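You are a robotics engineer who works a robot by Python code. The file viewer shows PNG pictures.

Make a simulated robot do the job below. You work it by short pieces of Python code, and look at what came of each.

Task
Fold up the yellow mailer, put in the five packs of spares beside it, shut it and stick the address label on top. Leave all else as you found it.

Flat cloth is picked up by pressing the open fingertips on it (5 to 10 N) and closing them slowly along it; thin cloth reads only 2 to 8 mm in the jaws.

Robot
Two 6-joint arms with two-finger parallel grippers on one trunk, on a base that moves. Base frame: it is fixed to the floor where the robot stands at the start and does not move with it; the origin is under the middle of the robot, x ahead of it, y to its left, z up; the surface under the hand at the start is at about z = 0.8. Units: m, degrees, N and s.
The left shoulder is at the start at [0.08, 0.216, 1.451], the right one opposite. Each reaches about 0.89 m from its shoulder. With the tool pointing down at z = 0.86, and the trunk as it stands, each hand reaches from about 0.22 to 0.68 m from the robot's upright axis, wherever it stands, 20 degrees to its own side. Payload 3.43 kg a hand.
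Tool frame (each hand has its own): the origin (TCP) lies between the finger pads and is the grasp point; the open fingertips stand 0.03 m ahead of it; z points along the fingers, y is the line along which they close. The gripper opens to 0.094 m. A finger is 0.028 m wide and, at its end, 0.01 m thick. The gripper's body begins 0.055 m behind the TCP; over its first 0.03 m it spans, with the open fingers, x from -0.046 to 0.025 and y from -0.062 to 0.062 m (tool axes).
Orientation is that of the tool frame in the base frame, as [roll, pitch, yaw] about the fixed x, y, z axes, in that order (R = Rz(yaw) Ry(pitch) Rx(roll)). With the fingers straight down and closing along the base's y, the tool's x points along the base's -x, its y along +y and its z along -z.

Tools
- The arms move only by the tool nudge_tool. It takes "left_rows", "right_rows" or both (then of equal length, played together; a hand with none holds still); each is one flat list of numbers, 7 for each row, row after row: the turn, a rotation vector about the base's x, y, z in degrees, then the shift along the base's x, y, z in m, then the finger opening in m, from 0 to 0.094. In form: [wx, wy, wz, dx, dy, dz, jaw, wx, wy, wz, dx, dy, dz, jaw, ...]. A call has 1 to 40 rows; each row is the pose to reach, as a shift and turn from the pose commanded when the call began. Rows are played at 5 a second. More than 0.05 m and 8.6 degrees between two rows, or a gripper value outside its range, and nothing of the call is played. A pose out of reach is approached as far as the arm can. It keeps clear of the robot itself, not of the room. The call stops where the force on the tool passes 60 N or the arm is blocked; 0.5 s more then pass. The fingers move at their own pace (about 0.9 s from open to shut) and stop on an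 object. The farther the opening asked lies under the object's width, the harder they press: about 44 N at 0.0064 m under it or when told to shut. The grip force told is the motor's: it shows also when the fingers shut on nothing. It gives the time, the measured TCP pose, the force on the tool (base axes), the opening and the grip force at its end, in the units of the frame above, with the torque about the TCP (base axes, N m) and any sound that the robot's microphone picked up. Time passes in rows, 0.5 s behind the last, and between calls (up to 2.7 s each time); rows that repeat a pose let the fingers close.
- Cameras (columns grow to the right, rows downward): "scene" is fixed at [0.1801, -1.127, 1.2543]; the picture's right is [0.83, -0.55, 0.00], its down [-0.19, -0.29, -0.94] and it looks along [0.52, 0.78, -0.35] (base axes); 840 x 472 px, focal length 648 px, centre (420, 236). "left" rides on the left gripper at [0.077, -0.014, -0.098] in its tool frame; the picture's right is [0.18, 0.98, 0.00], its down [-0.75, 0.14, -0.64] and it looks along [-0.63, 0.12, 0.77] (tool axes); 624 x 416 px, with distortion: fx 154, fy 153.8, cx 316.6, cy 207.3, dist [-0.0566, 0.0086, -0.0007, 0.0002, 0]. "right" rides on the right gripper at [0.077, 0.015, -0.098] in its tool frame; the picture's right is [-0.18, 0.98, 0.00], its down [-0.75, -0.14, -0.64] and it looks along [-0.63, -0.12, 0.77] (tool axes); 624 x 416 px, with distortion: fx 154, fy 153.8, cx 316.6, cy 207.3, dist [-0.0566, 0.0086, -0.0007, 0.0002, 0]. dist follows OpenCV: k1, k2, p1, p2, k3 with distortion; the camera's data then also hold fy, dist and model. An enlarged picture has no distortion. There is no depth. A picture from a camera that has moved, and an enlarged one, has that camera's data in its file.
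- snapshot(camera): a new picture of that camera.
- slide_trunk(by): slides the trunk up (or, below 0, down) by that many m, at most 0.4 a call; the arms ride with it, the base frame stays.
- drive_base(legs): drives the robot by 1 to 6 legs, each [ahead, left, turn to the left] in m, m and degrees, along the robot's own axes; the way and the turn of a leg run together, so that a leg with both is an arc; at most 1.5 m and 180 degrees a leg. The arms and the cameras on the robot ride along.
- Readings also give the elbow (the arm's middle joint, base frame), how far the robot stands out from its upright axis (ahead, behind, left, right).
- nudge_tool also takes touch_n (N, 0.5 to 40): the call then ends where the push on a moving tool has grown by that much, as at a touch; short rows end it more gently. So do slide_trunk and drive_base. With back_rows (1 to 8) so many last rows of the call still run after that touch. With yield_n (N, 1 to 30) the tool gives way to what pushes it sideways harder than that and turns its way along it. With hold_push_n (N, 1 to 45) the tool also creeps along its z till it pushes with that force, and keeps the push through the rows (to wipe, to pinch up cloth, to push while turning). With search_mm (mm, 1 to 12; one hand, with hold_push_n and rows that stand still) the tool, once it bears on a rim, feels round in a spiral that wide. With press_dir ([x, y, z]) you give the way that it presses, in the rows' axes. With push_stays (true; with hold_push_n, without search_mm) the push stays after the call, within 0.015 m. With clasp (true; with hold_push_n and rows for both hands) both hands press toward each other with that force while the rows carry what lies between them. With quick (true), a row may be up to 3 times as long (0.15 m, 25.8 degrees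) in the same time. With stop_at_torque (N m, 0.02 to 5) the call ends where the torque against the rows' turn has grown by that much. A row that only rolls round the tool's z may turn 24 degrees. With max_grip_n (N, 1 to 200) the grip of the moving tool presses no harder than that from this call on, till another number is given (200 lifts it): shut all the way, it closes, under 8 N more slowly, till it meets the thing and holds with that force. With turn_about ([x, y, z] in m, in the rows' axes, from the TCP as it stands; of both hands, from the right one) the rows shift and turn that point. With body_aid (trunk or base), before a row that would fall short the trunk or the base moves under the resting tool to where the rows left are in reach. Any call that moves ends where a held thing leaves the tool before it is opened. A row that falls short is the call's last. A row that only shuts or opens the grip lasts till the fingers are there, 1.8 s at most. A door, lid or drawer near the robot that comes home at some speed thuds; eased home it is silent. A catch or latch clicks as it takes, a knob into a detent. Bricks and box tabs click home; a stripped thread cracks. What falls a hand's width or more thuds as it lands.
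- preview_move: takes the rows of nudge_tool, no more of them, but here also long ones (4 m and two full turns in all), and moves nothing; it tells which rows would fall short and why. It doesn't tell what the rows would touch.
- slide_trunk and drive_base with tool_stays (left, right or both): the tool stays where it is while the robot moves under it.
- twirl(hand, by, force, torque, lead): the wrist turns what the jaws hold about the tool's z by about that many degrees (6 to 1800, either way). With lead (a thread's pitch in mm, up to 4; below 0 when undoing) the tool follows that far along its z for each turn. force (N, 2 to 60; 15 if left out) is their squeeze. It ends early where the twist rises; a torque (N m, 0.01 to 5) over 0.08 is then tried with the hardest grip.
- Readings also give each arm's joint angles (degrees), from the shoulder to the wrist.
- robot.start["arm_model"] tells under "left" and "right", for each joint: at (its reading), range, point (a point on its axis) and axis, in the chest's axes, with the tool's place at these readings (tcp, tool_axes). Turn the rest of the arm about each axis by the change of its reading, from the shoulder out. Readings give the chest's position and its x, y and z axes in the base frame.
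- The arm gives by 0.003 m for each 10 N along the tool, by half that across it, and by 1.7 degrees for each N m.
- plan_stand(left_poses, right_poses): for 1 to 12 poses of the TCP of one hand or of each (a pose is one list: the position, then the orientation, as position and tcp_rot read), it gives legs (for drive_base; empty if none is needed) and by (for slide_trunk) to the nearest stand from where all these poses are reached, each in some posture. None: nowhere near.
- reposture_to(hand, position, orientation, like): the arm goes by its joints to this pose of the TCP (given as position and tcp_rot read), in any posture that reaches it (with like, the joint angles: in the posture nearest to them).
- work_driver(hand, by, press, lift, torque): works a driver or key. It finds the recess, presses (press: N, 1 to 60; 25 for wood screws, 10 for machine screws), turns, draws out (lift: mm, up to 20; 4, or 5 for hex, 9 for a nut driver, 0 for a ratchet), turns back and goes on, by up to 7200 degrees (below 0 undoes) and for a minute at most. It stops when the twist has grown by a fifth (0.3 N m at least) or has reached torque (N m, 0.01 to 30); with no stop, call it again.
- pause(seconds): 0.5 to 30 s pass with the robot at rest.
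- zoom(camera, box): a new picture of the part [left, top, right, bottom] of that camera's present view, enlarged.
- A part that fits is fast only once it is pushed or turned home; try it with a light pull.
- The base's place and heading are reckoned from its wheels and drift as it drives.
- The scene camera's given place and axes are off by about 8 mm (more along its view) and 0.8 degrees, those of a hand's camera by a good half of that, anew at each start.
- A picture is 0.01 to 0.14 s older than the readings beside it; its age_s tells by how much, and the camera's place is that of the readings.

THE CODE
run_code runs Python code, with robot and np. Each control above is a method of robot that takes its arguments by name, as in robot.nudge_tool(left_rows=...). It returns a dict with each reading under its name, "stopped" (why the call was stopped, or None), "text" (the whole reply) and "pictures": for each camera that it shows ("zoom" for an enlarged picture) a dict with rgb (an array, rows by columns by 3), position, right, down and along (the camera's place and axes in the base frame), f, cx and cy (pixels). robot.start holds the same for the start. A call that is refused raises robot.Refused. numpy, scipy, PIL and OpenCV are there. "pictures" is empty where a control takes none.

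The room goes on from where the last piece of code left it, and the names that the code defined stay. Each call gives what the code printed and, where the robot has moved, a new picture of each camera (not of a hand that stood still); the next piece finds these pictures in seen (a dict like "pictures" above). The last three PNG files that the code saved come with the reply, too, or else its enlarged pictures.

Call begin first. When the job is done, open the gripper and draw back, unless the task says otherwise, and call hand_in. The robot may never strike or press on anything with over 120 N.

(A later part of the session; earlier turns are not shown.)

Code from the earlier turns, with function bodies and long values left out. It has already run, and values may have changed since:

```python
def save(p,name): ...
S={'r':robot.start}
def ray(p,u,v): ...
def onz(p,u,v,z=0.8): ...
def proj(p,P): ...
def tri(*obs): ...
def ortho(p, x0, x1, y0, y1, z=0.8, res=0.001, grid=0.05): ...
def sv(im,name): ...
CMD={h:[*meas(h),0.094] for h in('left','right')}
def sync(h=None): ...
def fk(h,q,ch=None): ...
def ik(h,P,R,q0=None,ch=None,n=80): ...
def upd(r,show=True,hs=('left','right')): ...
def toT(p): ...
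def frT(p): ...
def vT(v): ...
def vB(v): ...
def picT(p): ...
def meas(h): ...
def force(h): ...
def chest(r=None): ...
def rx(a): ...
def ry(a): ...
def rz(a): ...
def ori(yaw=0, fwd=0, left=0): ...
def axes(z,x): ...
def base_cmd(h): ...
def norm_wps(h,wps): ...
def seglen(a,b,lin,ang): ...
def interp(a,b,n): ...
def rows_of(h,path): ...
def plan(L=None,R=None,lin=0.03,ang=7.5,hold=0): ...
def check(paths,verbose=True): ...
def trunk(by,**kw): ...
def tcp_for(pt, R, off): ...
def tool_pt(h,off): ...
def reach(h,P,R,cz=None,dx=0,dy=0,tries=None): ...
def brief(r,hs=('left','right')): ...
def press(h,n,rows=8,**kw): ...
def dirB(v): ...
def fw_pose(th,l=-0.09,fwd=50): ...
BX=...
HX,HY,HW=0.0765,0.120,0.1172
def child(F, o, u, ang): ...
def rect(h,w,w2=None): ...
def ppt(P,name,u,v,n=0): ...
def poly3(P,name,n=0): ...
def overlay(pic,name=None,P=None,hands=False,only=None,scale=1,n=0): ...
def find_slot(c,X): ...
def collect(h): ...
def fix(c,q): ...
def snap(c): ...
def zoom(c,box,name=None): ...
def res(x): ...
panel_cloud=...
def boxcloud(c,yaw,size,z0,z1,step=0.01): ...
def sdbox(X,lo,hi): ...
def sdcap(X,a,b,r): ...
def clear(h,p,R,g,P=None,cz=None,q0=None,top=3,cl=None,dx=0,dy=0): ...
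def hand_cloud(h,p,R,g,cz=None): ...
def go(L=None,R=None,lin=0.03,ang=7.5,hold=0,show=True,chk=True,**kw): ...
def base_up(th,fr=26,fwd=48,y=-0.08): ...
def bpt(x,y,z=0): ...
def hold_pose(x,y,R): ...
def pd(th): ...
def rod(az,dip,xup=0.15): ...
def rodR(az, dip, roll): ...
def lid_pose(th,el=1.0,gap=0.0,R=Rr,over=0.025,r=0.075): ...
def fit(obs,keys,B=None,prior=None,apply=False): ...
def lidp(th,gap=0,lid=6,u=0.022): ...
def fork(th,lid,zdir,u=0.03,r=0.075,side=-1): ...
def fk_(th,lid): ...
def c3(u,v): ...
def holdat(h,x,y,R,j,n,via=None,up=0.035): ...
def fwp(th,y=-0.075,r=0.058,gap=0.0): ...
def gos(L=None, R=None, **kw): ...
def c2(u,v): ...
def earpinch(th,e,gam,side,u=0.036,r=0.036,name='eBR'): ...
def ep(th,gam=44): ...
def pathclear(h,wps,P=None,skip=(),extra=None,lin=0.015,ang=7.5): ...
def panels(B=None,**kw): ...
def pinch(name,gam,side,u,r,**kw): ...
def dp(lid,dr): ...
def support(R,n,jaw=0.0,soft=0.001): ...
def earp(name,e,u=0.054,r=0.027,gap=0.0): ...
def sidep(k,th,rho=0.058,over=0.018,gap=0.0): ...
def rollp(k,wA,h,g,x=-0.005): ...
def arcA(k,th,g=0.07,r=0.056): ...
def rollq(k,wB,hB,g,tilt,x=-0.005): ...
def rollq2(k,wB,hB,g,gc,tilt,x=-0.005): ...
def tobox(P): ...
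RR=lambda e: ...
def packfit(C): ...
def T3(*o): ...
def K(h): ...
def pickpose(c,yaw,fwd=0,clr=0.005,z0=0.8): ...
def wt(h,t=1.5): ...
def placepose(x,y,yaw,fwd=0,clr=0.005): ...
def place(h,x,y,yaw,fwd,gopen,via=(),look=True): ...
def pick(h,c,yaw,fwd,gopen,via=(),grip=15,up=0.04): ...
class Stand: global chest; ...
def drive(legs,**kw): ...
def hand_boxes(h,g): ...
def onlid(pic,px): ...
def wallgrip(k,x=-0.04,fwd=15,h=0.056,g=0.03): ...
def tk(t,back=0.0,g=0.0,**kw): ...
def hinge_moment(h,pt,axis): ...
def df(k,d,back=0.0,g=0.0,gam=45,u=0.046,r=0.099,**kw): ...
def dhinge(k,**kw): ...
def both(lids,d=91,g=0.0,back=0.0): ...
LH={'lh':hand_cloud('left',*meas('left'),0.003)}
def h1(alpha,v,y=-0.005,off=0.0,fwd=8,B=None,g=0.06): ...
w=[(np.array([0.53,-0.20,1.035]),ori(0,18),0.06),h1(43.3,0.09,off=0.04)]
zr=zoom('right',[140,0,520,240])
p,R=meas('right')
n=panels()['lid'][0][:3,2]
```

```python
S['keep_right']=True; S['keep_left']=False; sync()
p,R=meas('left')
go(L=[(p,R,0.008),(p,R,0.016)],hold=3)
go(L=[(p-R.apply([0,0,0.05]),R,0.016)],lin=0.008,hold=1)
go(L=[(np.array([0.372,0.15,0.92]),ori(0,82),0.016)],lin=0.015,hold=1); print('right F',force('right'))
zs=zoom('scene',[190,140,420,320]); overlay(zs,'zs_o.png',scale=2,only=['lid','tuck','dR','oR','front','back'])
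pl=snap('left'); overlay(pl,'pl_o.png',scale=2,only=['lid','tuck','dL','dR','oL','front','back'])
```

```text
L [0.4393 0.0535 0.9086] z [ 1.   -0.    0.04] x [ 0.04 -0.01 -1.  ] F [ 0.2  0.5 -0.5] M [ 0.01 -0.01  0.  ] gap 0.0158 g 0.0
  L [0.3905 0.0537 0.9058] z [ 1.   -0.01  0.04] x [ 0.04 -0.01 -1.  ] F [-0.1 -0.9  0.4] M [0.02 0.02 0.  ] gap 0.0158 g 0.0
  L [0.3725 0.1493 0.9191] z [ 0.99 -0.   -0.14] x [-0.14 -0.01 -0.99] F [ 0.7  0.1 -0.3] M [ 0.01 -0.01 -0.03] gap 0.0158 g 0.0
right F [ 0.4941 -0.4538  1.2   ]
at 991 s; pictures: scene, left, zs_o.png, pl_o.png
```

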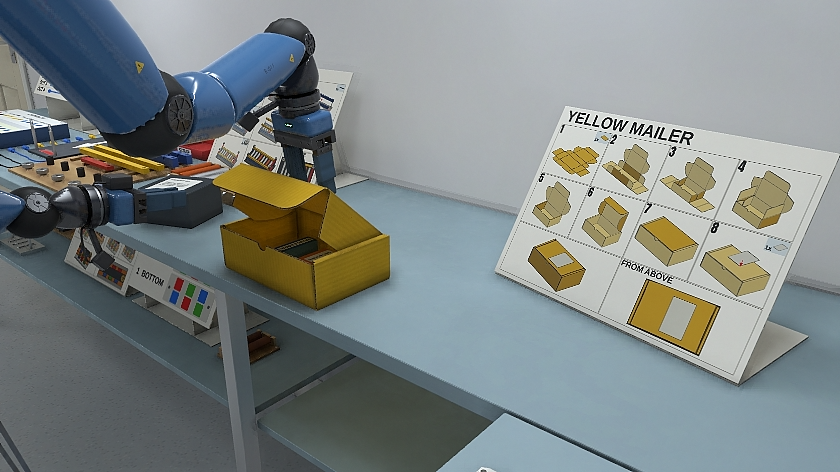

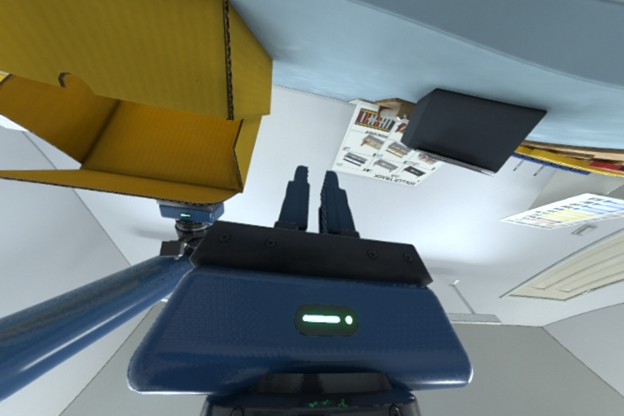

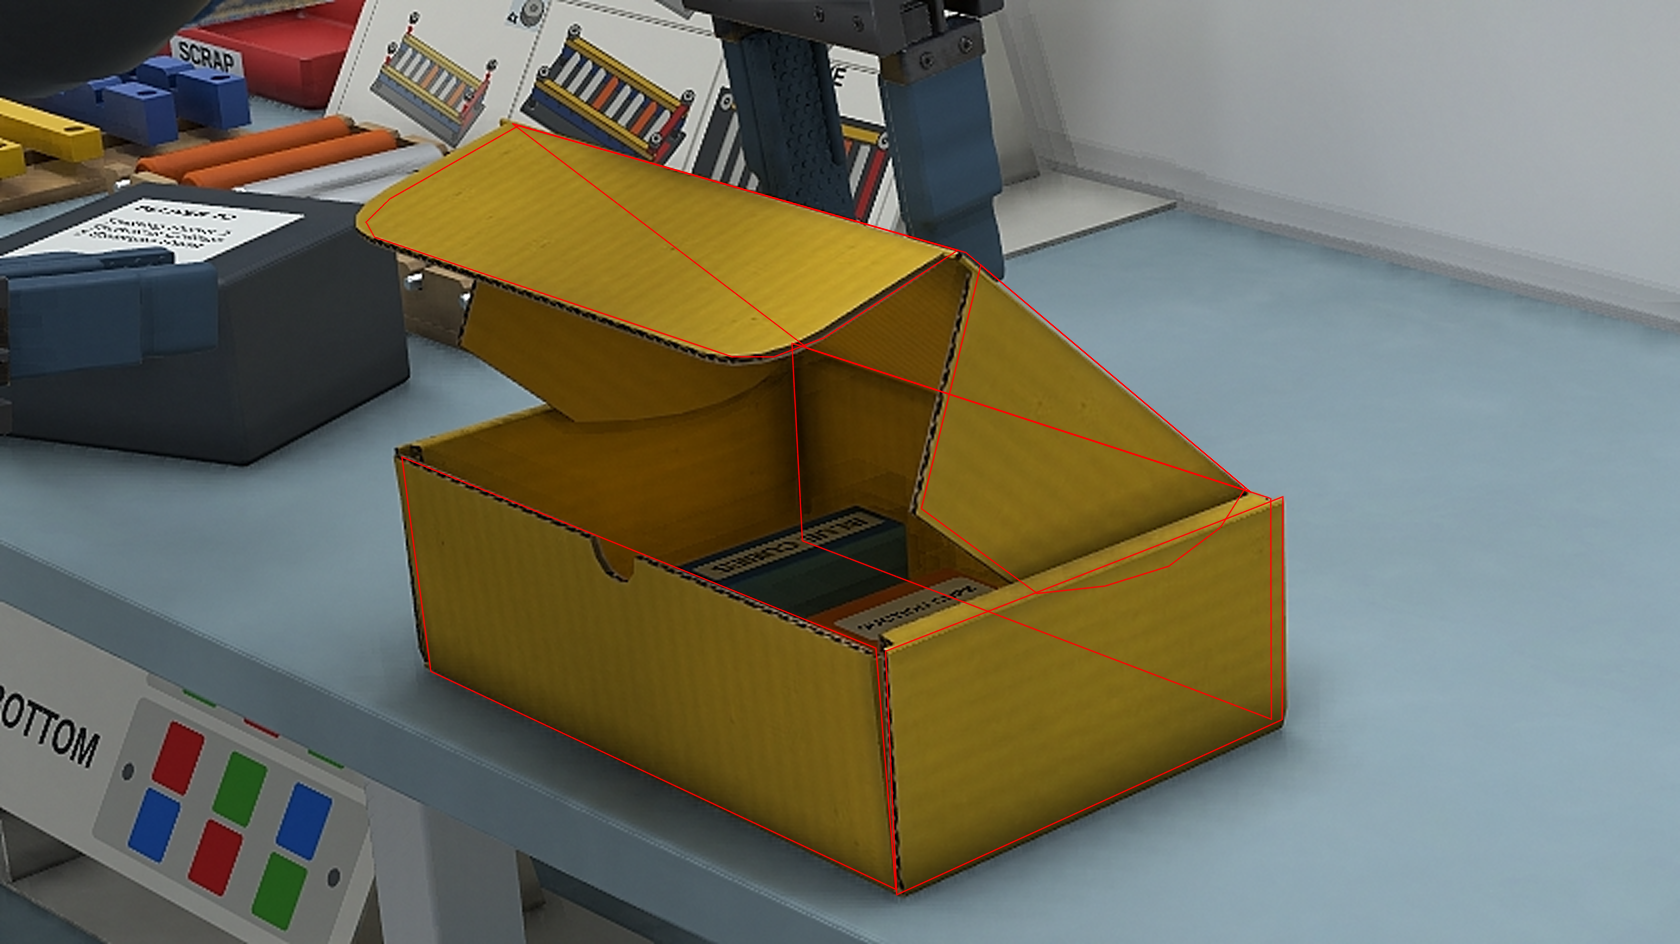

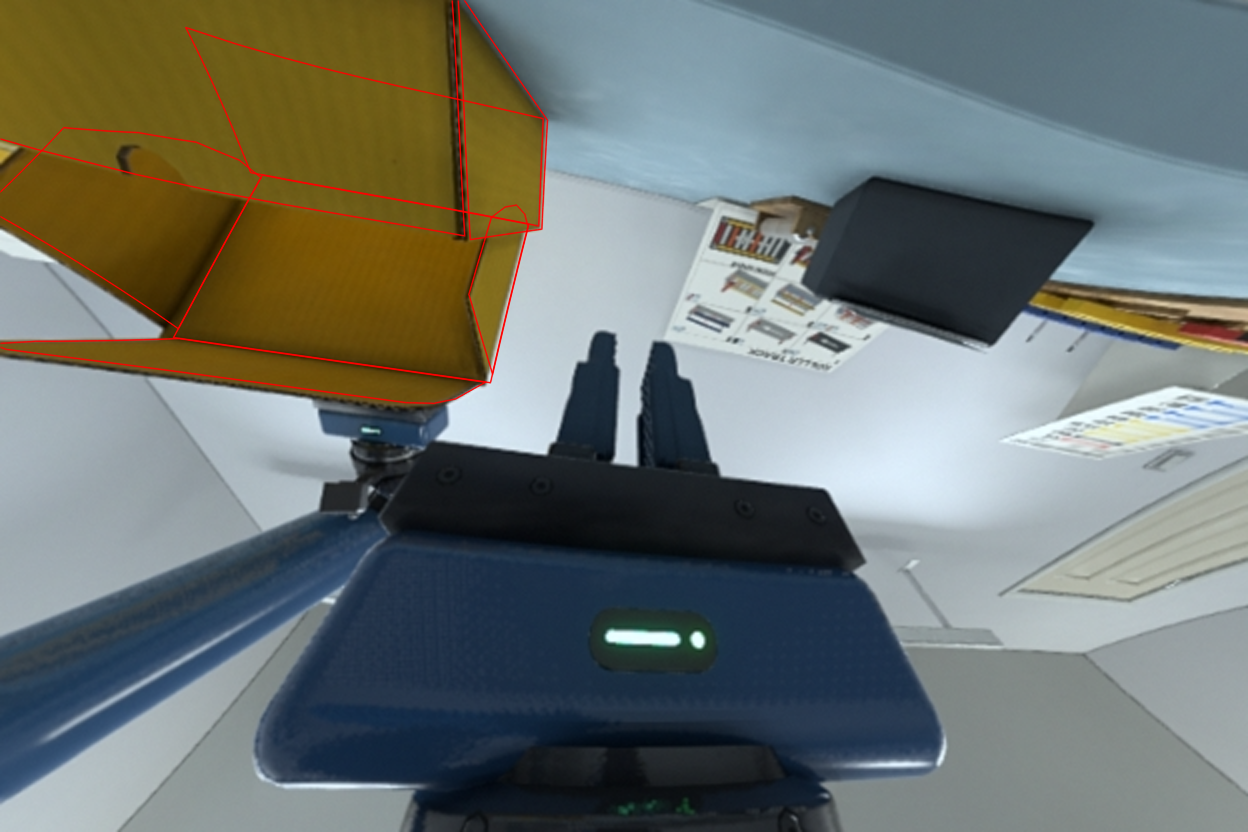

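```python
BX['c']=BX['c']+[-0.001,0,0]
go(R=[h1(a,0.09) for a in(41,38,35,32)],lin=0.002,hold=4); print('mean F',vT(S['r']['right_mean force']))
zs=zoom('scene',[190,140,420,320]); overlay(zs,'zs_o.png',P=panels(lid=180-BX['back']-32),only=['lid','tuck','dR','oR','front','back'])
go(R=[h1(a,0.09) for a in(35,38,41,45)],lin=0.003,hold=4); print('mean F',vT(S['r']['right_mean force']))
zs=zoom('scene',[190,140,420,320]); overlay(zs,'zs_o2.png',P=panels(lid=180-BX['back']-38),only=['lid','tuck','dR','oR','front','back'])
```

```text
R [ 0.5074 -0.0587  0.9572] z [ 0.15 -0.01 -0.99] x [-0.99  0.02 -0.15] F [ 0.8 -0.5  2.7] M [-0.02 -0.01 -0.05] gap 0.06 g 0.0
mean F [ 1.2533 -0.8171  2.82  ]
  R [ 0.5184 -0.0594  0.9724] z [ 0.15 -0.01 -0.99] x [-0.99  0.02 -0.15] F [-0.4  0.3  0.4] M [0.05 0.01 0.  ] gap 0.0601 g 0.1
mean F [-0.0095  0.1484 -0.12  ]
at 997 s; pictures: scene, right, zs_o.png, zs_o2.png
```

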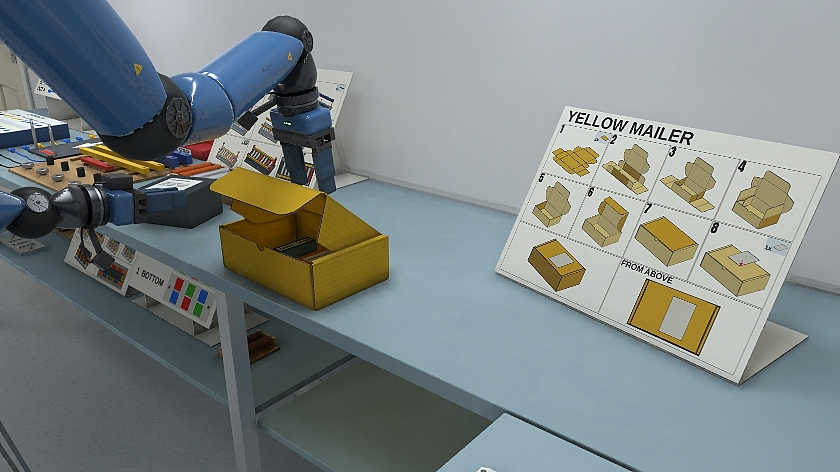

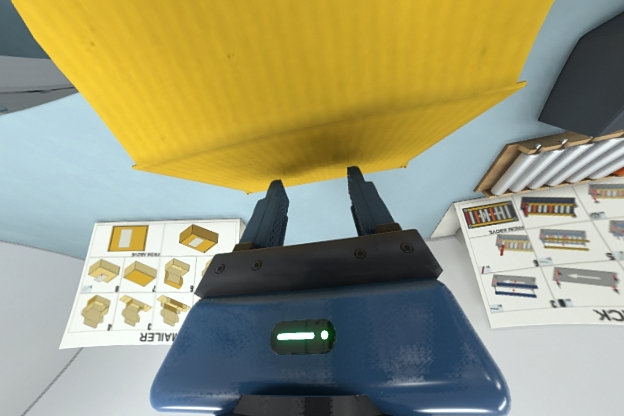

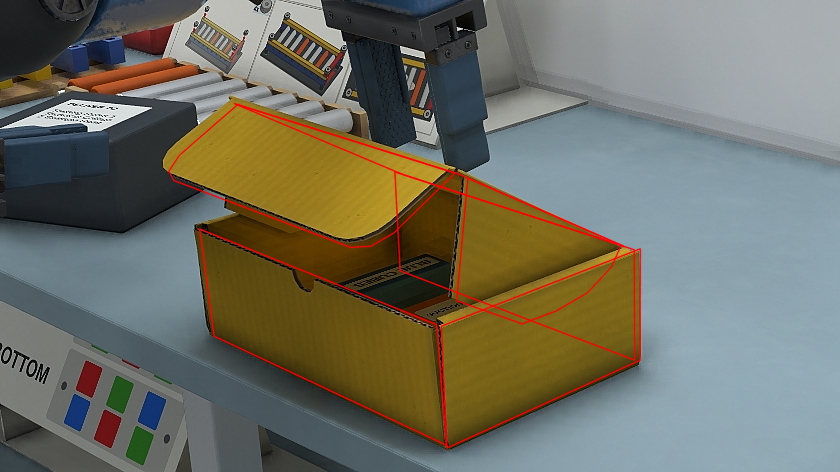

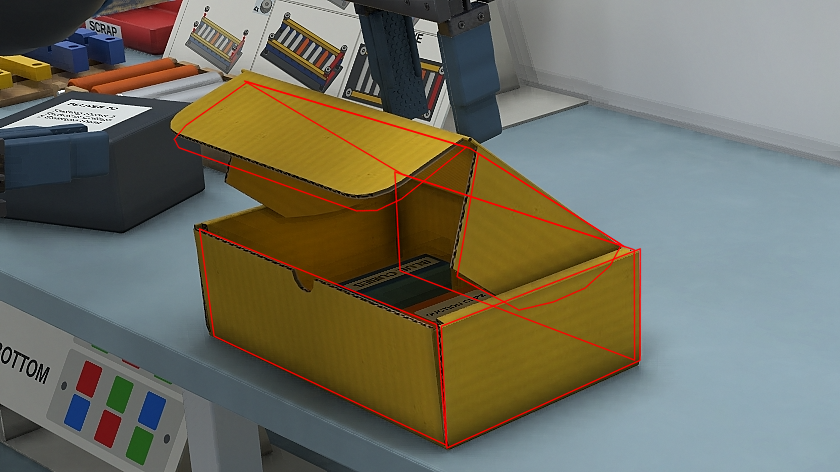

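```python
zl=zoom('left',[20,0,320,220]); overlay(zl,'zl_o.png',P=panels(lid=180-BX['back']-41),scale=2,only=['lid','tuck','dL','dR','oL','front','back'])
zs=zoom('scene',[190,140,420,320]); overlay(zs,'zs_o.png',P=panels(lid=180-BX['back']-41),scale=2,only=['lid','tuck','dR','oR','front','back'])
```

```text
at 997 s; pictures: zl_o.png, zs_o.png
```

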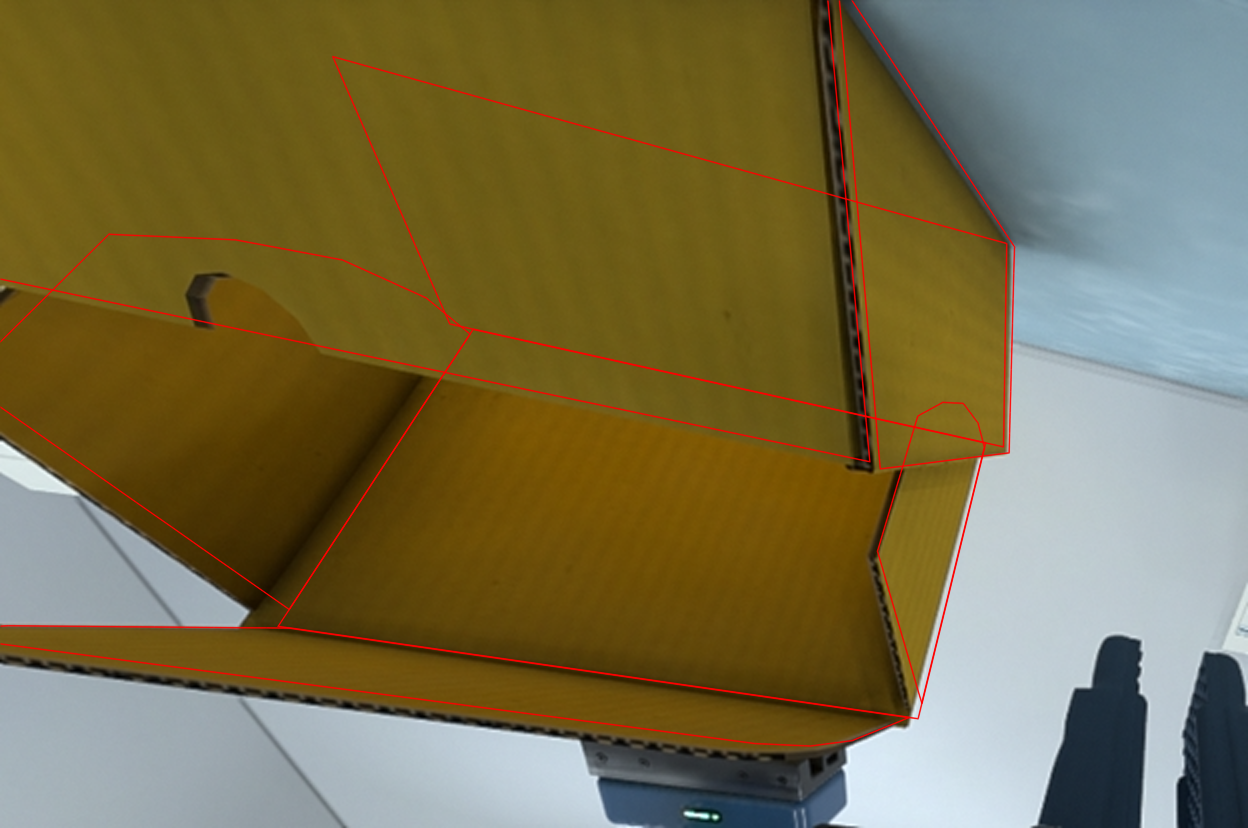

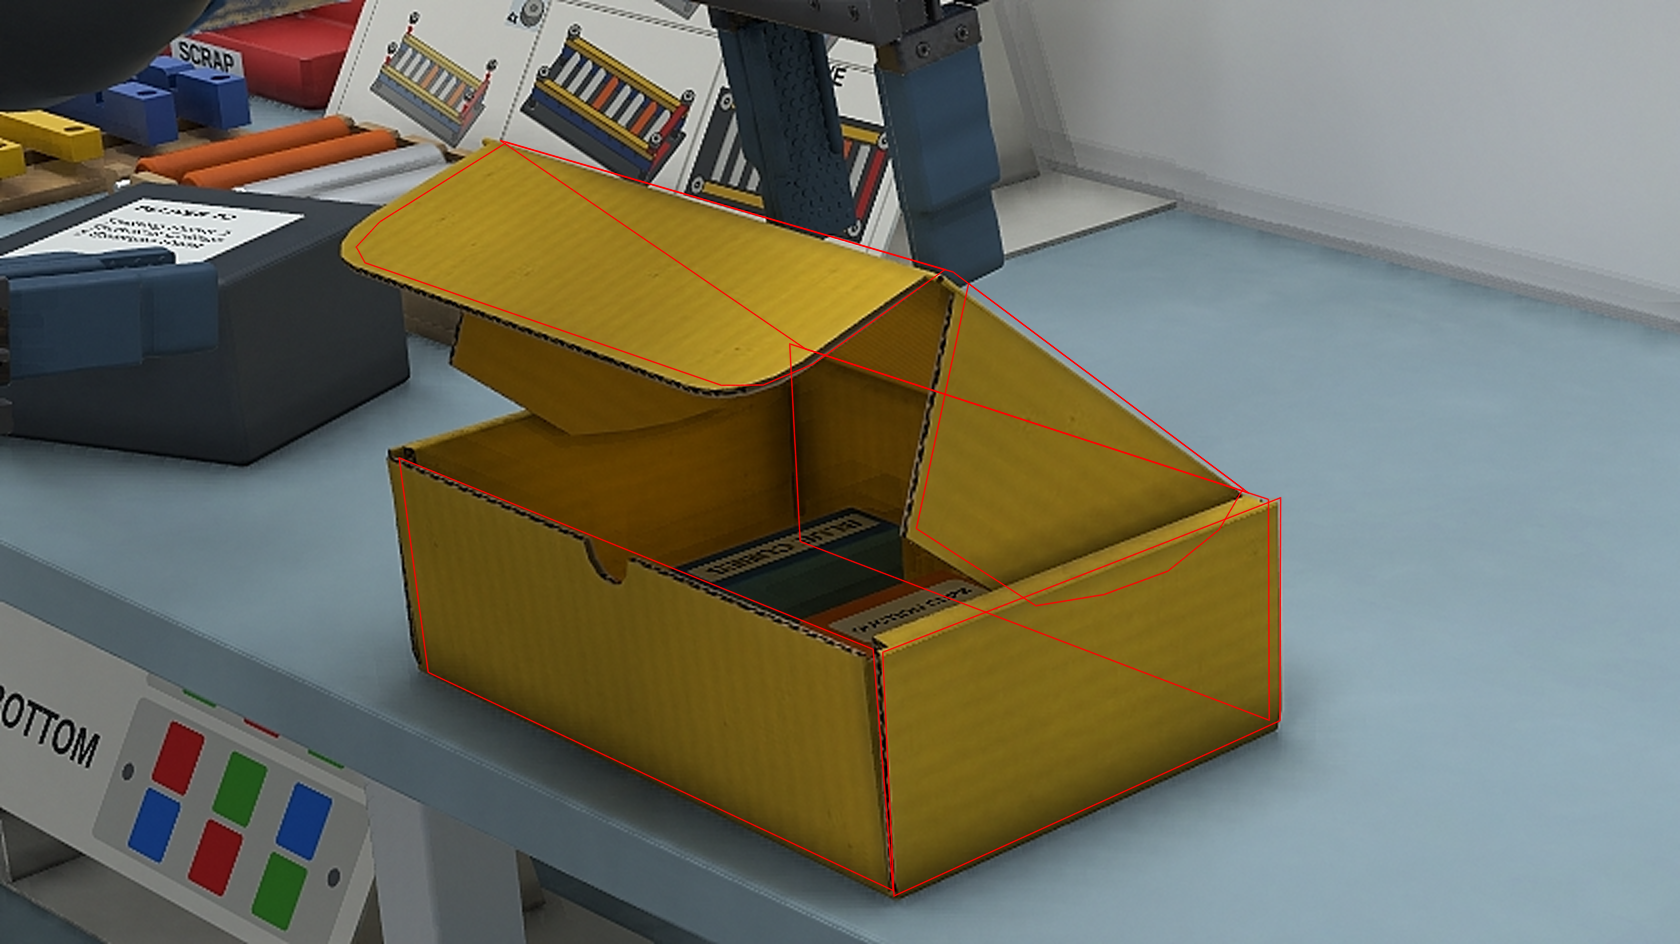

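```python
BX['lid']=180-BX['back']-41
obs=[(zs,'front',(0.075,-HW,0),c2(394,461)),(zs,'front',(0.075,HW,0),c2(871,657)),(zs,'lid',(0.1505,0.110,0),c2(487,142)),(zs,'lid',(0.1505,-0.110,0),c2(941,277)),(zs,'oR',(0.0,0.0785,-0.0015),c2(1278,727)),(zs,'oR',(0.0,-0.0785,-0.0015),c2(893,896)),
(zs,'dR',(0.066,0.119,0),c2(906,537)),(zs,'dL',(0.066,-0.119,0),c2(452,363)),(zs,'back',(0.074,-0.110,0),c2(1240,494)),
(zl,'front',(0.075,-HW,0),c2(858,467)),(zl,'lid',(0.1505,0.110,0),c2(906,725)),(zl,'dL',(0.066,-0.119,0),c2(873,557)),(zl,'oL',(0.076,-0.0785,0),c2(1007,453))]
D=fit(obs,['cx','cy','yaw','front','back','lid','dL','dR'],apply=True)
for t in(55,57,59,61):
    P=panels(tuck=t); e=[]
    for pic,px in((zs,(550,338)),(zl,(400,713))):
        o,d=ray(pic,*c2(*px)); a=ppt(P,'tuck',0.070,0); m=np.cross(d,P['tuck'][0][:3,1]); e.append(round(float((a-o)@m/np.linalg.norm(m))*1000,1))
    print(t,e)
```

```text
{'cx': 0.4912, 'cy': -0.0549, 'yaw': -0.8, 'front': 89.3, 'back': 90.2, 'lid': 48.8, 'dL': 88.3, 'dR': 87.6} err mm [0.1 1.1 1.5 0.7 0.9 1.8 0.7 1.6 1.8 1.5 2.4 0.7 1.2]
55 [2.6, 4.0]
57 [0.9, 1.8]
59 [-0.8, -0.6]
61 [-2.4, -2.9]
at 997 s; pictures: none, as the robot has not moved
```

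```python
BX['tuck']=58
def h2(alpha,tau,r=0.055,y=0.0,off=0.0,fwd=84,g=0.04):
    P=panels(lid=180-BX['back']-alpha,tuck=tau); n=P['tuck'][0][:3,2]
    R=rz(BX['yaw'])*ori(0,fwd); pt=ppt(P,'tuck',r,y,-0.0015-off)
    return (tcp_for(pt,R,support(R,n,g)),R,g)
V1=0.06
seq=[(41,58),(40,75),(38,88),(35,98),(32,103),(28,103),(23,103)]
q=None;q2=None
for a,t in seq:
    P=panels(lid=180-BX['back']-a,tuck=t); cl=panel_cloud(P); A=h1(a,V1,fwd=4); B=h2(a,t,r=0.055 if a>27 else 0.043)
    e2,q2,d2=clear('right',*A,cl=cl,q0=q2,top=4)
    cl['rh']=hand_cloud('right',*A); cl.pop('tuck')
    e,q,d=clear('left',*B,cl=cl,q0=q,top=4)
    print(a,t,'L',np.round(B[0],3),float(e),q,d,'\n        R',float(e2),q2,d2,'tip',tobox(ppt(P,'tuck',0.070,0,-0.0015)))
```

```text
41 58 L [ 0.374 -0.053  0.976] 0.0 [-49, -11, 0, 99, -83, -48, 87] {'f': (41, 'rh'), 'F': (54, 'rh'), 'bbox': (67, 'rh'), 'body': (72, 'rh')} 
        R 0.0001 [-21, 39, 0, 59, -1, -94, 22] {'f': (0, 'lid'), 'F': (17, 'lid'), 'cam': (52, 'lid'), 'body': (52, 'lid')} tip [-0.1036  0.      0.1527]
40 75 L [ 0.379 -0.053  0.958] 0.0 [-48, -10, 0, 95, -86, -47, 91] {'f': (42, 'lid'), 'F': (62, 'rh'), 'bbox': (82, 'rh'), 'body': (87, 'rh')} 
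        R 0.0 [-21, 39, 0, 59, -1, -94, 22] {'f': (0, 'lid'), 'F': (17, 'lid'), 'cam': (53, 'lid'), 'body': (54, 'lid')} tip [-0.0961  0.      0.1309]
38 88 L [ 0.385 -0.053  0.943] 0.0 [-47, -9, 0, 91, -89, -46, 95] {'f': (35, 'lid'), 'F': (56, 'front'), 'body': (90, 'rh'), 'bbox': (94, 'rh')} 
        R 0.0001 [-21, 38, 0, 59, -1, -94, 22] {'f': (0, 'lid'), 'F': (18, 'lid'), 'cam': (55, 'lid'), 'body': (56, 'lid')} tip [-0.0873  0.      0.1131]
35 98 L [ 0.391 -0.053  0.93 ] 0.0 [-47, -7, 0, 87, -91, -45, 98] {'f': (30, 'lid'), 'F': (41, 'front'), 'body': (86, 'front'), 'bbox': (97, 'rh')} 
        R 0.0 [-21, 38, 0, 59, -1, -94, 22] {'f': (0, 'lid'), 'F': (19, 'lid'), 'cam': (59, 'lid'), 'body': (59, 'lid')} tip [-0.0789  0.      0.0978]
32 103 L [ 0.393 -0.053  0.92 ] 0.0 [-46, -7, 0, 85, -93, -45, 101] {'f': (26, 'front'), 'F': (31, 'front'), 'body': (80, 'front'), 'bbox': (95, 'rh')} 
        R 0.0 [-21, 38, 0, 60, -1, -93, 22] {'f': (0, 'lid'), 'F': (20, 'lid'), 'body': (62, 'lid'), 'cam': (62, 'lid')} tip [-0.0743  0.      0.0873]
28 103 L [ 0.392 -0.053  0.909] 0.0 [-46, -6, 0, 82, -95, -46, 103] {'f': (15, 'front'), 'F': (24, 'front'), 'body': (79, 'front'), 'bbox': (96, 'rh')} 
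        R 0.0001 [-21, 37, 0, 60, -2, -93, 22] {'f': (0, 'lid'), 'F': (21, 'lid'), 'body': (66, 'lid'), 'cam': (68, 'lid')} tip [-0.0749 -0.      0.0767]
23 103 L [ 0.393 -0.053  0.905] 0.0001 [-46, -6, 0, 81, -96, -45, 104] {'f': (11, 'front'), 'F': (21, 'front'), 'body': (78, 'front'), 'bbox': (93, 'rh')} 
        R 0.0001 [-21, 37, 0, 60, -2, -93, 22] {'f': (0, 'lid'), 'F': (22, 'lid'), 'body': (71, 'lid'), 'cam': (74, 'lid')} tip [-0.0745 -0.      0.0635]
at 997 s; pictures: none, as the robot has not moved
```

```python
go(R=[h1(41,0.075,off=0.01,fwd=6),h1(41,V1,off=0.006,fwd=4)],lin=0.01,hold=1,show=False)
go(R=[h1(41,V1,off=0.0,fwd=4)],lin=0.002,hold=2)
RH={'rh':hand_cloud('right',*meas('right'),0.06)}
w=[(np.array([0.355,0.12,0.99]),ori(0,84),0.04),(np.array([0.36,-0.053,0.992]),ori(0,84),0.04),h2(41,58,off=0.005)]
pathclear('left',w,extra=RH); go(L=w,lin=0.02,hold=2)
S['keep_left']=True
zs=zoom('scene',[170,130,420,320]); overlay(zs,'zs_o.png',only=['lid','tuck','dR','oR','front','back'])
```

```text
R [ 0.5336 -0.0625  0.9482] z [ 0.08  0.   -1.  ] x [-1.    0.02 -0.08] F [ 1.6 -0.8  3. ] M [-0.05  0.02  0.05] gap 0.0601 g 0.6
  path 20 ikerr 0.0002 {'f': (6, 'tuck', 19), 'F': (17, 'tuck', 19), 'bbox': (54, 'rh', 17), 'body': (59, 'rh', 17), 'house': (82, 'rh', 14)}
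  L [ 0.3717 -0.0503  0.9826] z [ 0.99 -0.01 -0.11] x [-0.11  0.   -0.99] F [-0.1 -0.5 -0.5] M [-0.01  0.01  0.  ] gap 0.0397 g 0.0
at 1003 s; pictures: scene, right, left, zs_o.png
```

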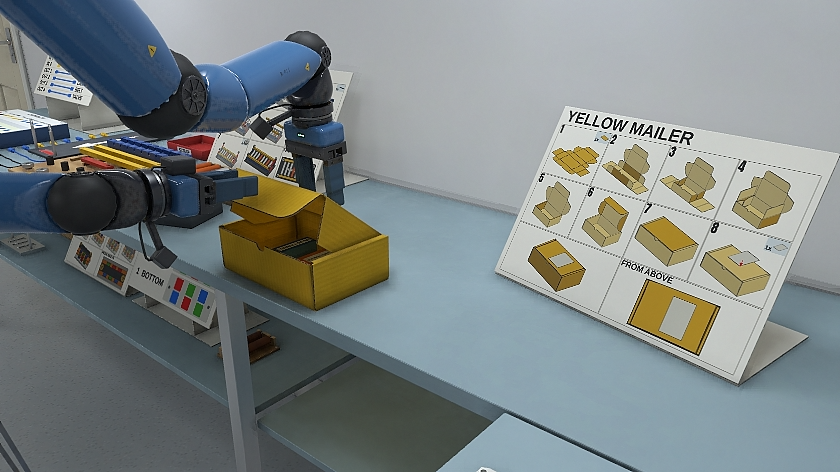

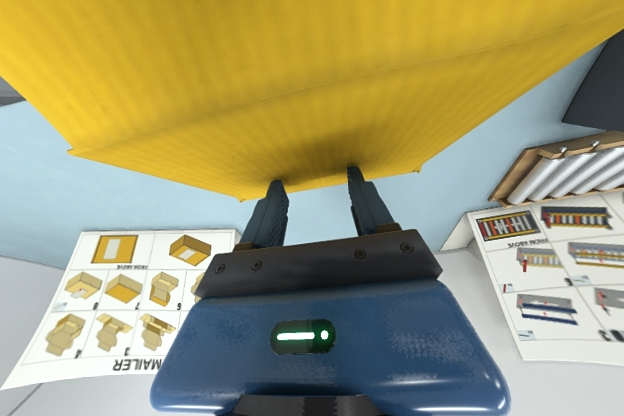

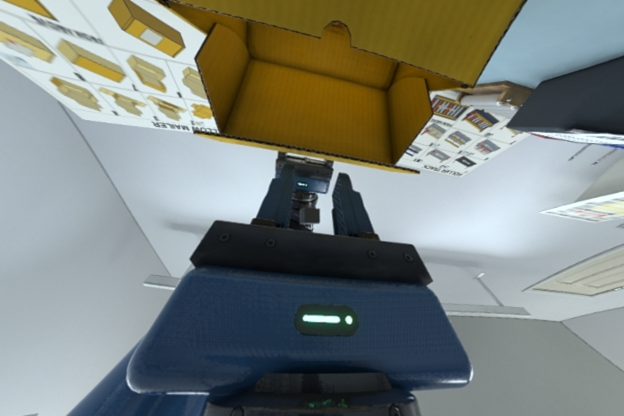

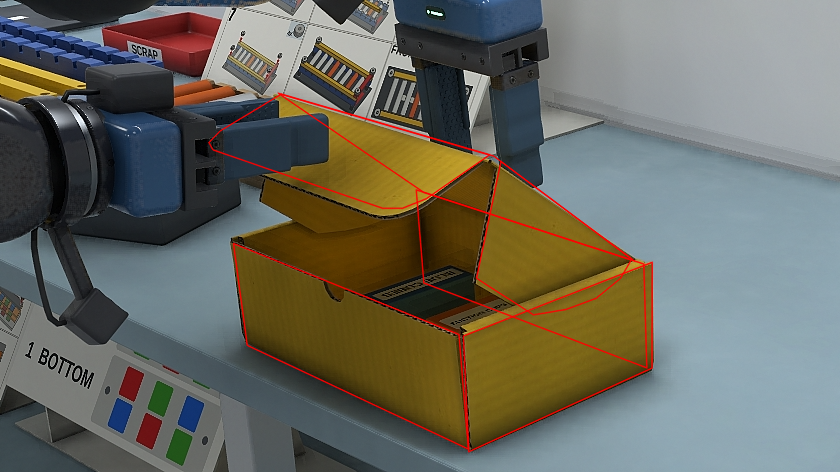

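```python
def duo(seq,r=0.055,da=1.0): return dict(L=[h2(a,t,r=(r if np.isscalar(r) else r[i])) for i,(a,t) in enumerate(seq)],R=[h1(a+da,V1,fwd=4) for a,t in seq])
go(**duo([(40,59),(39.5,67),(39,75),(38,82),(37,88),(36,93),(35,98)]),lin=0.003,hold=4)
print(vT(S['r']['left_mean force']),vT(S['r']['right_mean force']))
zs=zoom('scene',[200,170,410,320]); overlay(zs,'zs_o.png',P=panels(lid=180-BX['back']-35,tuck=98),scale=2,only=['lid','tuck','dR','oR','front','back'])
```

```text
L [ 0.3881 -0.0529  0.9299] z [ 0.99 -0.01 -0.1 ] x [-0.1   0.   -0.99] F [-2.3  0.6  0.9] M [-0.05  0.02 -0.03] gap 0.0397 g 0.1
  R [ 0.5302 -0.0606  0.9433] z [ 0.08  0.   -1.  ] x [-1.    0.02 -0.08] F [ 1.  -0.6  1. ] M [-0.06  0.02  0.02] gap 0.0601 g 0.1
[-2.3843  0.3196  1.56  ] [ 0.7689 -0.2933  0.92  ]
at 1008 s; pictures: scene, right, left, zs_o.png
```

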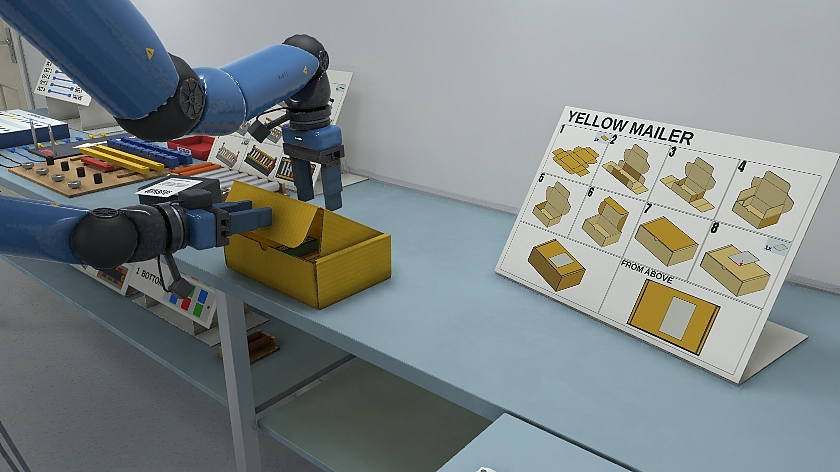

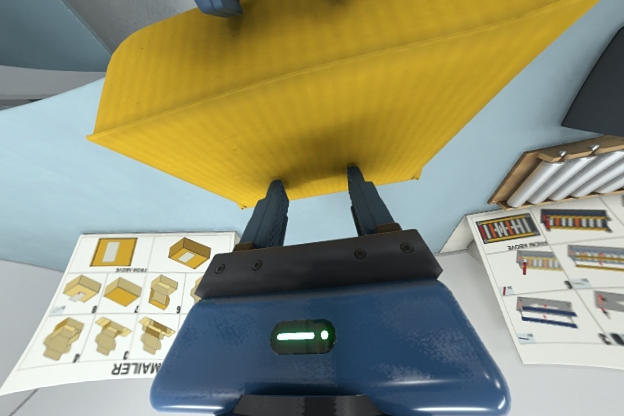

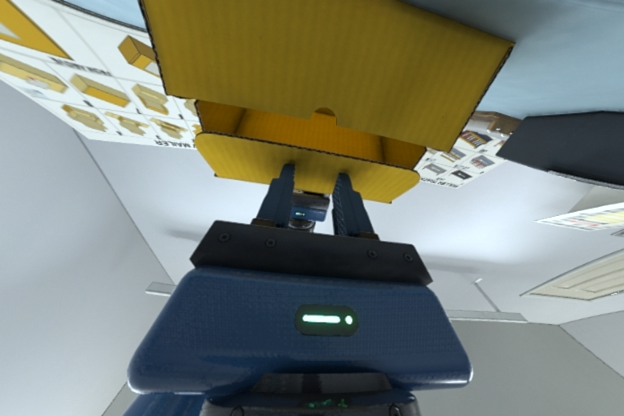

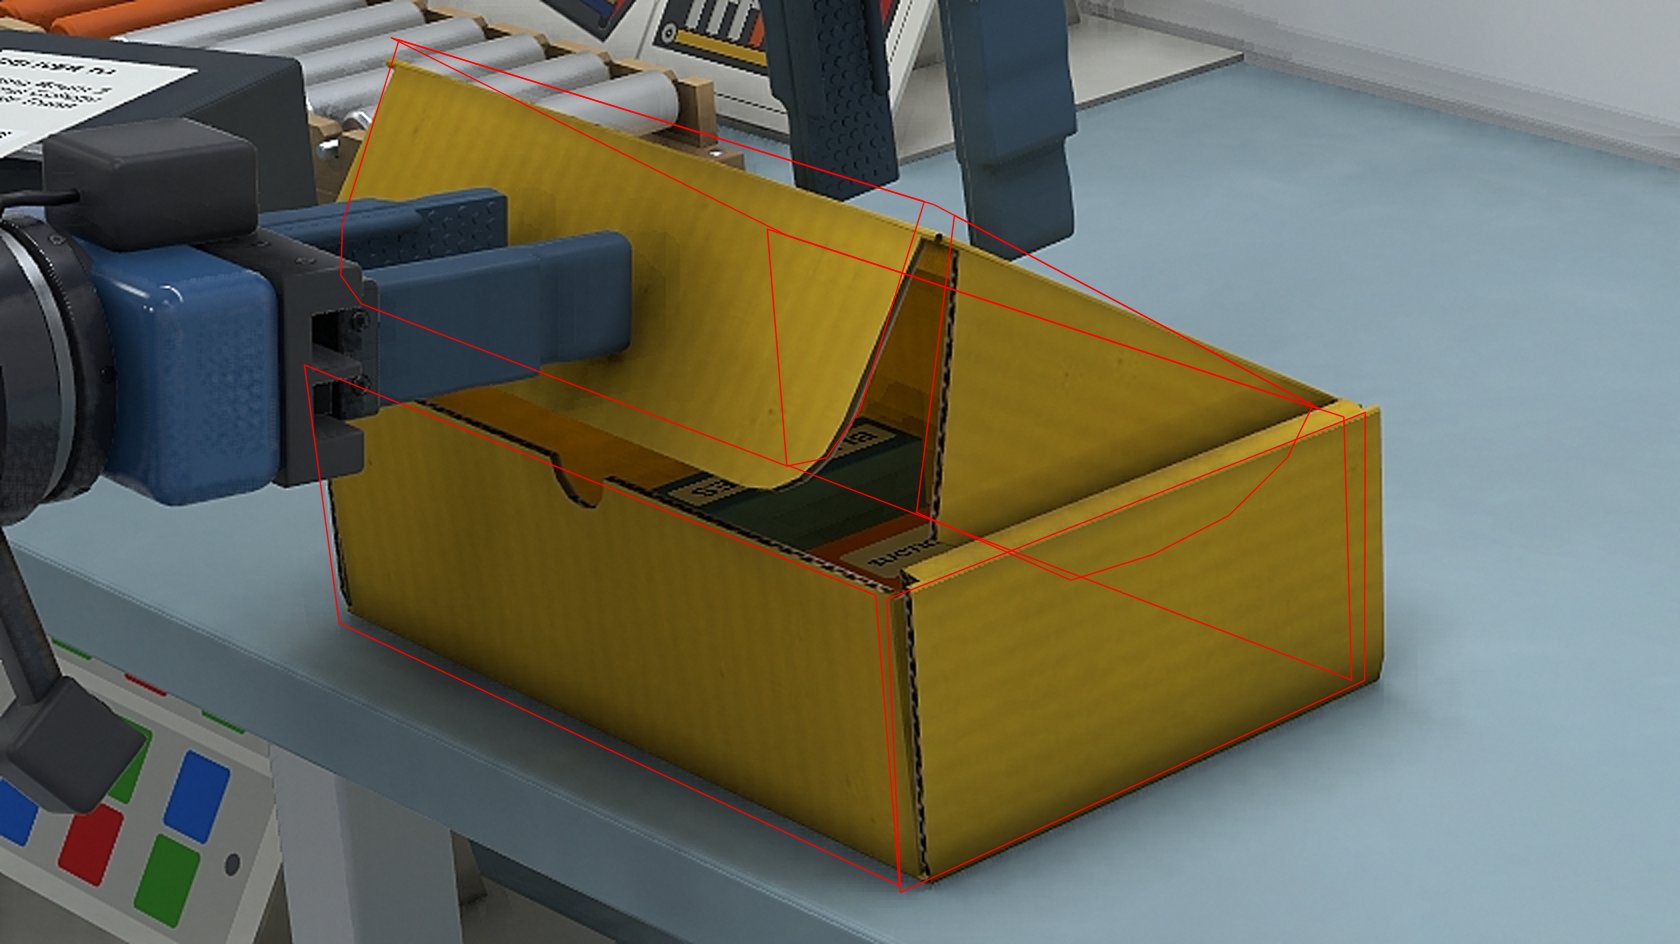

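```python
pl=snap('left'); overlay(pl,'pl_o.png',P=panels(lid=180-BX['back']-35,tuck=98),scale=2,only=['lid','tuck','front'])
obs=[(zs,'front',(0.075,HW,0),c2(892,592)),(zs,'lid',(0.1505,0.110,0),c2(388,63)),(zs,'lid',(0.1505,-0.110,0),c2(940,236)),(zs,'oR',(0.0,0.0785,-0.0015),c2(1383,677)),(zs,'oR',(0.0,-0.0785,-0.0015),c2(930,883)),(zs,'back',(0.074,-0.110,0),c2(1336,400)),
(zs,'tuck',(0.070,-0.083,0),c2(775,490)),(zs,'front',(0.0,-HW,-0.0015),c2(349,610)),
(pl,'front',(0.075,HW,0),(167,96)),(pl,'front',(0.075,-HW,0),(449,151)),(pl,'lid',(0.1505,-0.110,0),(215,177)),(pl,'lid',(0.1505,0.110,0),(392,201)),(pl,'tuck',(0.070,0,0),(315,149))]
B0=dict(BX); B0.update(lid=180-BX['back']-31,tuck=90)
D=fit(obs,['cx','cy','yaw','front','back','lid','tuck'],B=B0); print('alpha',180-D['back']-D['lid'])
overlay(zs,'zs_o.png',P=panels(D),scale=2,only=['lid','tuck','dR','oR','front','back']); overlay(pl,'pl_o.png',P=panels(D),scale=2,only=['lid','tuck','front'])
```

```text
{'cx': 0.4955, 'cy': -0.0574, 'yaw': -0.3, 'front': 87.4, 'back': 89.9, 'lid': 58.2, 'tuck': 89.4} err mm [0.8 0.7 1.9 1.2 1.7 2.5 2.  3.8 2.3 1.1 0.3 2.9 4.5]
alpha 31.89868187883434
at 1008 s; pictures: zs_o.png, pl_o.png
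```

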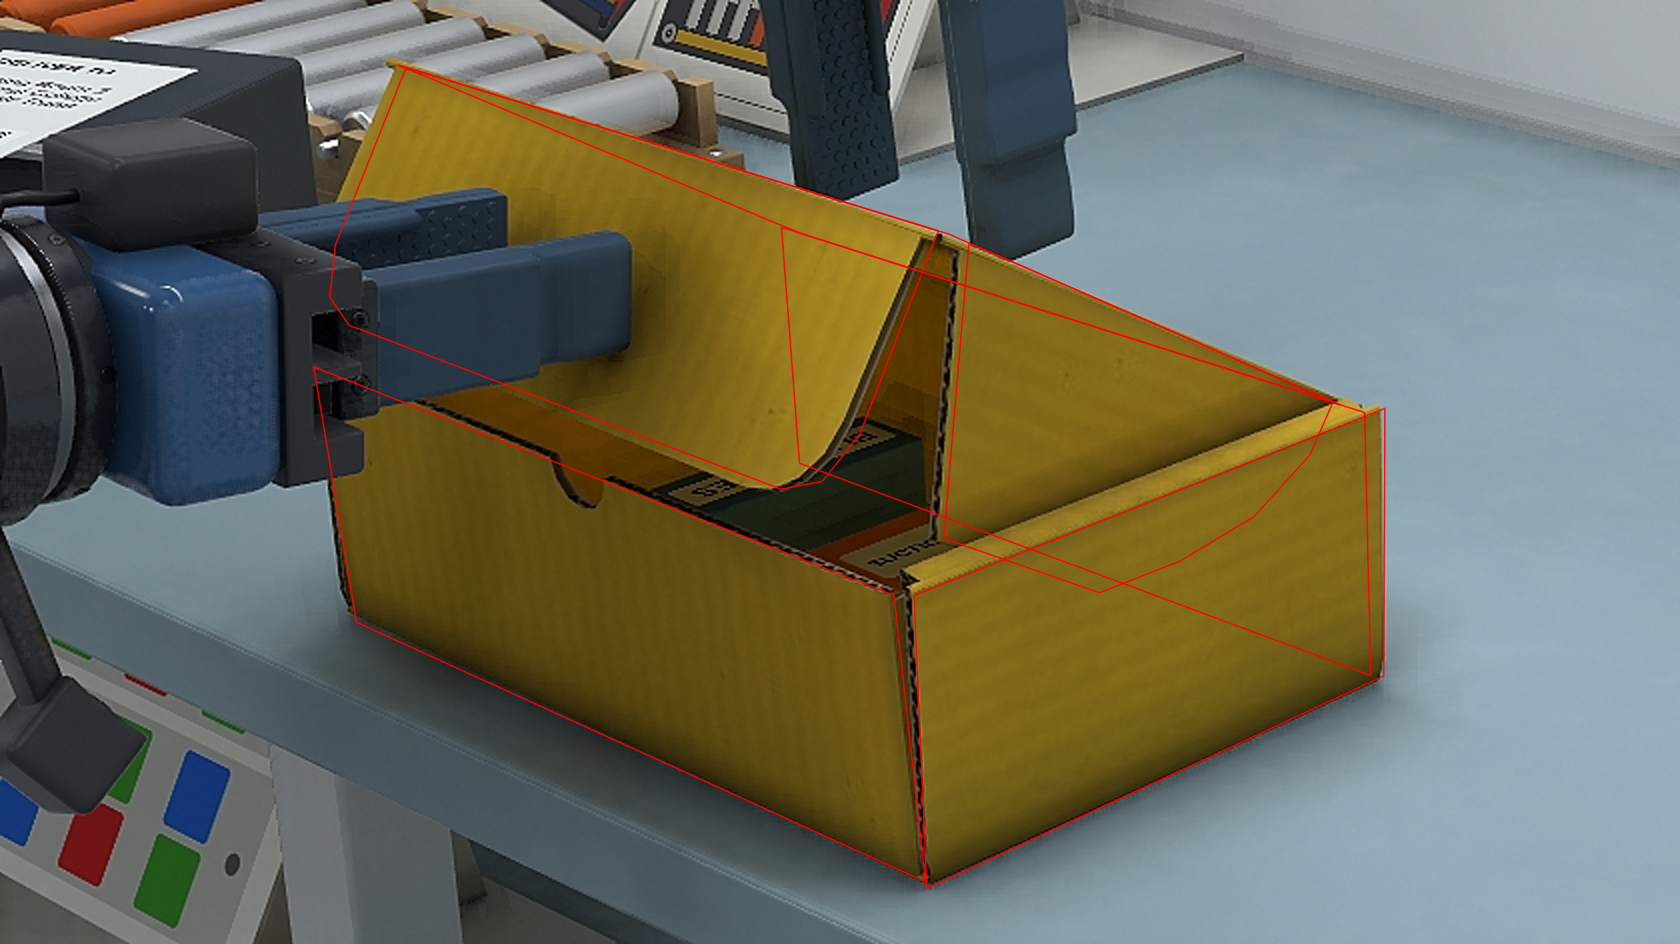

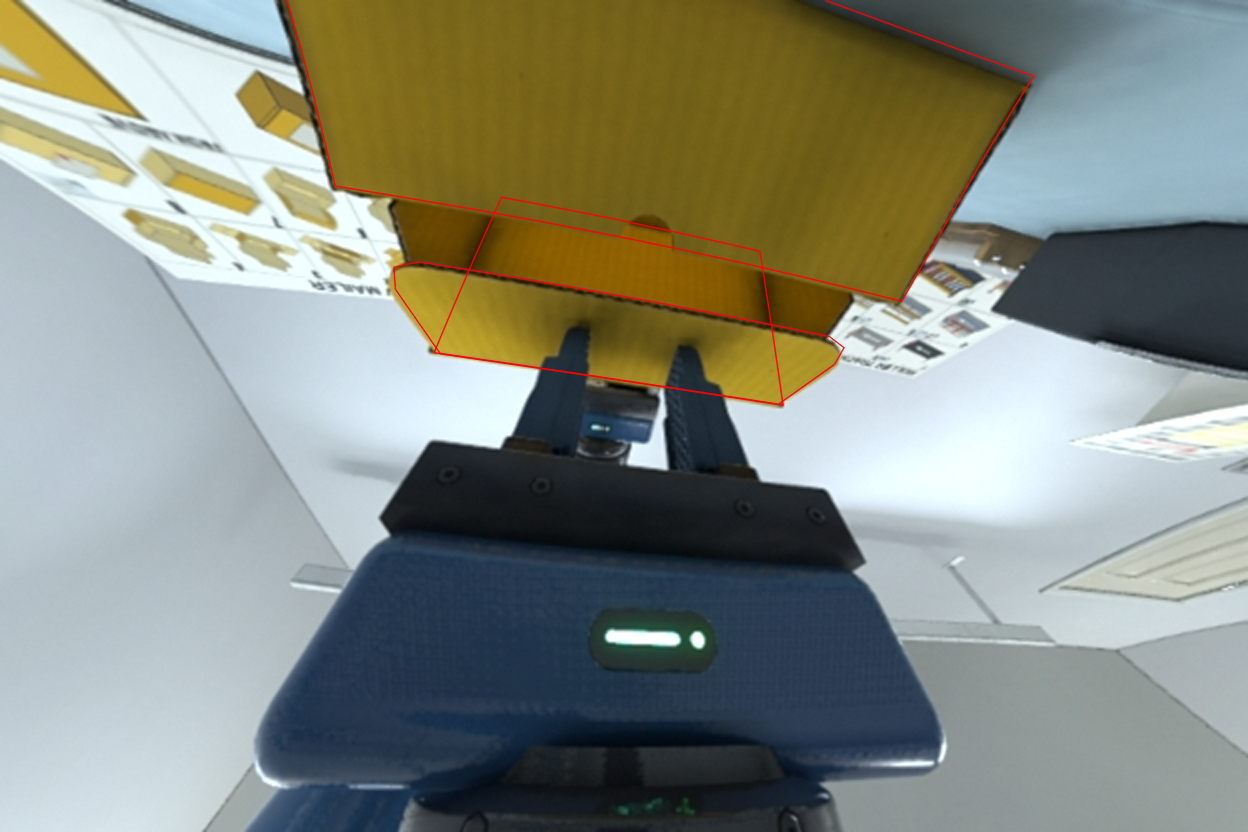

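```python
BX.update(D)
def contact2():
    p,R=meas('left'); P=panels(); F=P['tuck'][0]; n=F[:3,2]; c=p+R.apply(support(R,n,0.04)); return np.round(np.linalg.solve(F,np.r_[c,1])[:3],4)
def contact1():
    p,R=meas('right'); P=panels(); F=P['lid'][0]; n=F[:3,2]; c=p+R.apply(support(R,n,0.06)); return np.round(np.linalg.solve(F,np.r_[c,1])[:3],4)
c2_=contact2(); print('H2 on tuck',c2_,'H1 on lid',contact1())
o2=-0.0015-c2_[2]
go(L=[h2(31.7,t,r=c2_[0],y=c2_[1],off=o2) for t in(93,97,101,104)],lin=0.002,hold=4)
print(vT(S['r']['left_mean force']),vT(S['r']['right_mean force']))
zs=zoom('scene',[200,170,410,320]); overlay(zs,'zs_o.png',P=panels(tuck=104),scale=2,only=['lid','tuck','dR','oR','front','back'])
pl=snap('left'); overlay(pl,'pl_o.png',P=panels(tuck=104),scale=2,only=['lid','tuck','front'])
```

```text
H2 on tuck [ 0.0506  0.0033 -0.0023] H1 on lid [ 0.0651 -0.0177 -0.0028]
  L [ 0.3985 -0.052   0.9238] z [ 0.99 -0.01 -0.11] x [-0.11  0.   -0.99] F [-4.7  0.3  1. ] M [-0.02  0.05 -0.06] gap 0.0397 g 0.1
[-3.2758  0.2215  0.95  ] [ 2.1454 -0.2095  1.33  ]
at 1011 s; pictures: scene, left, zs_o.png, pl_o.png
```

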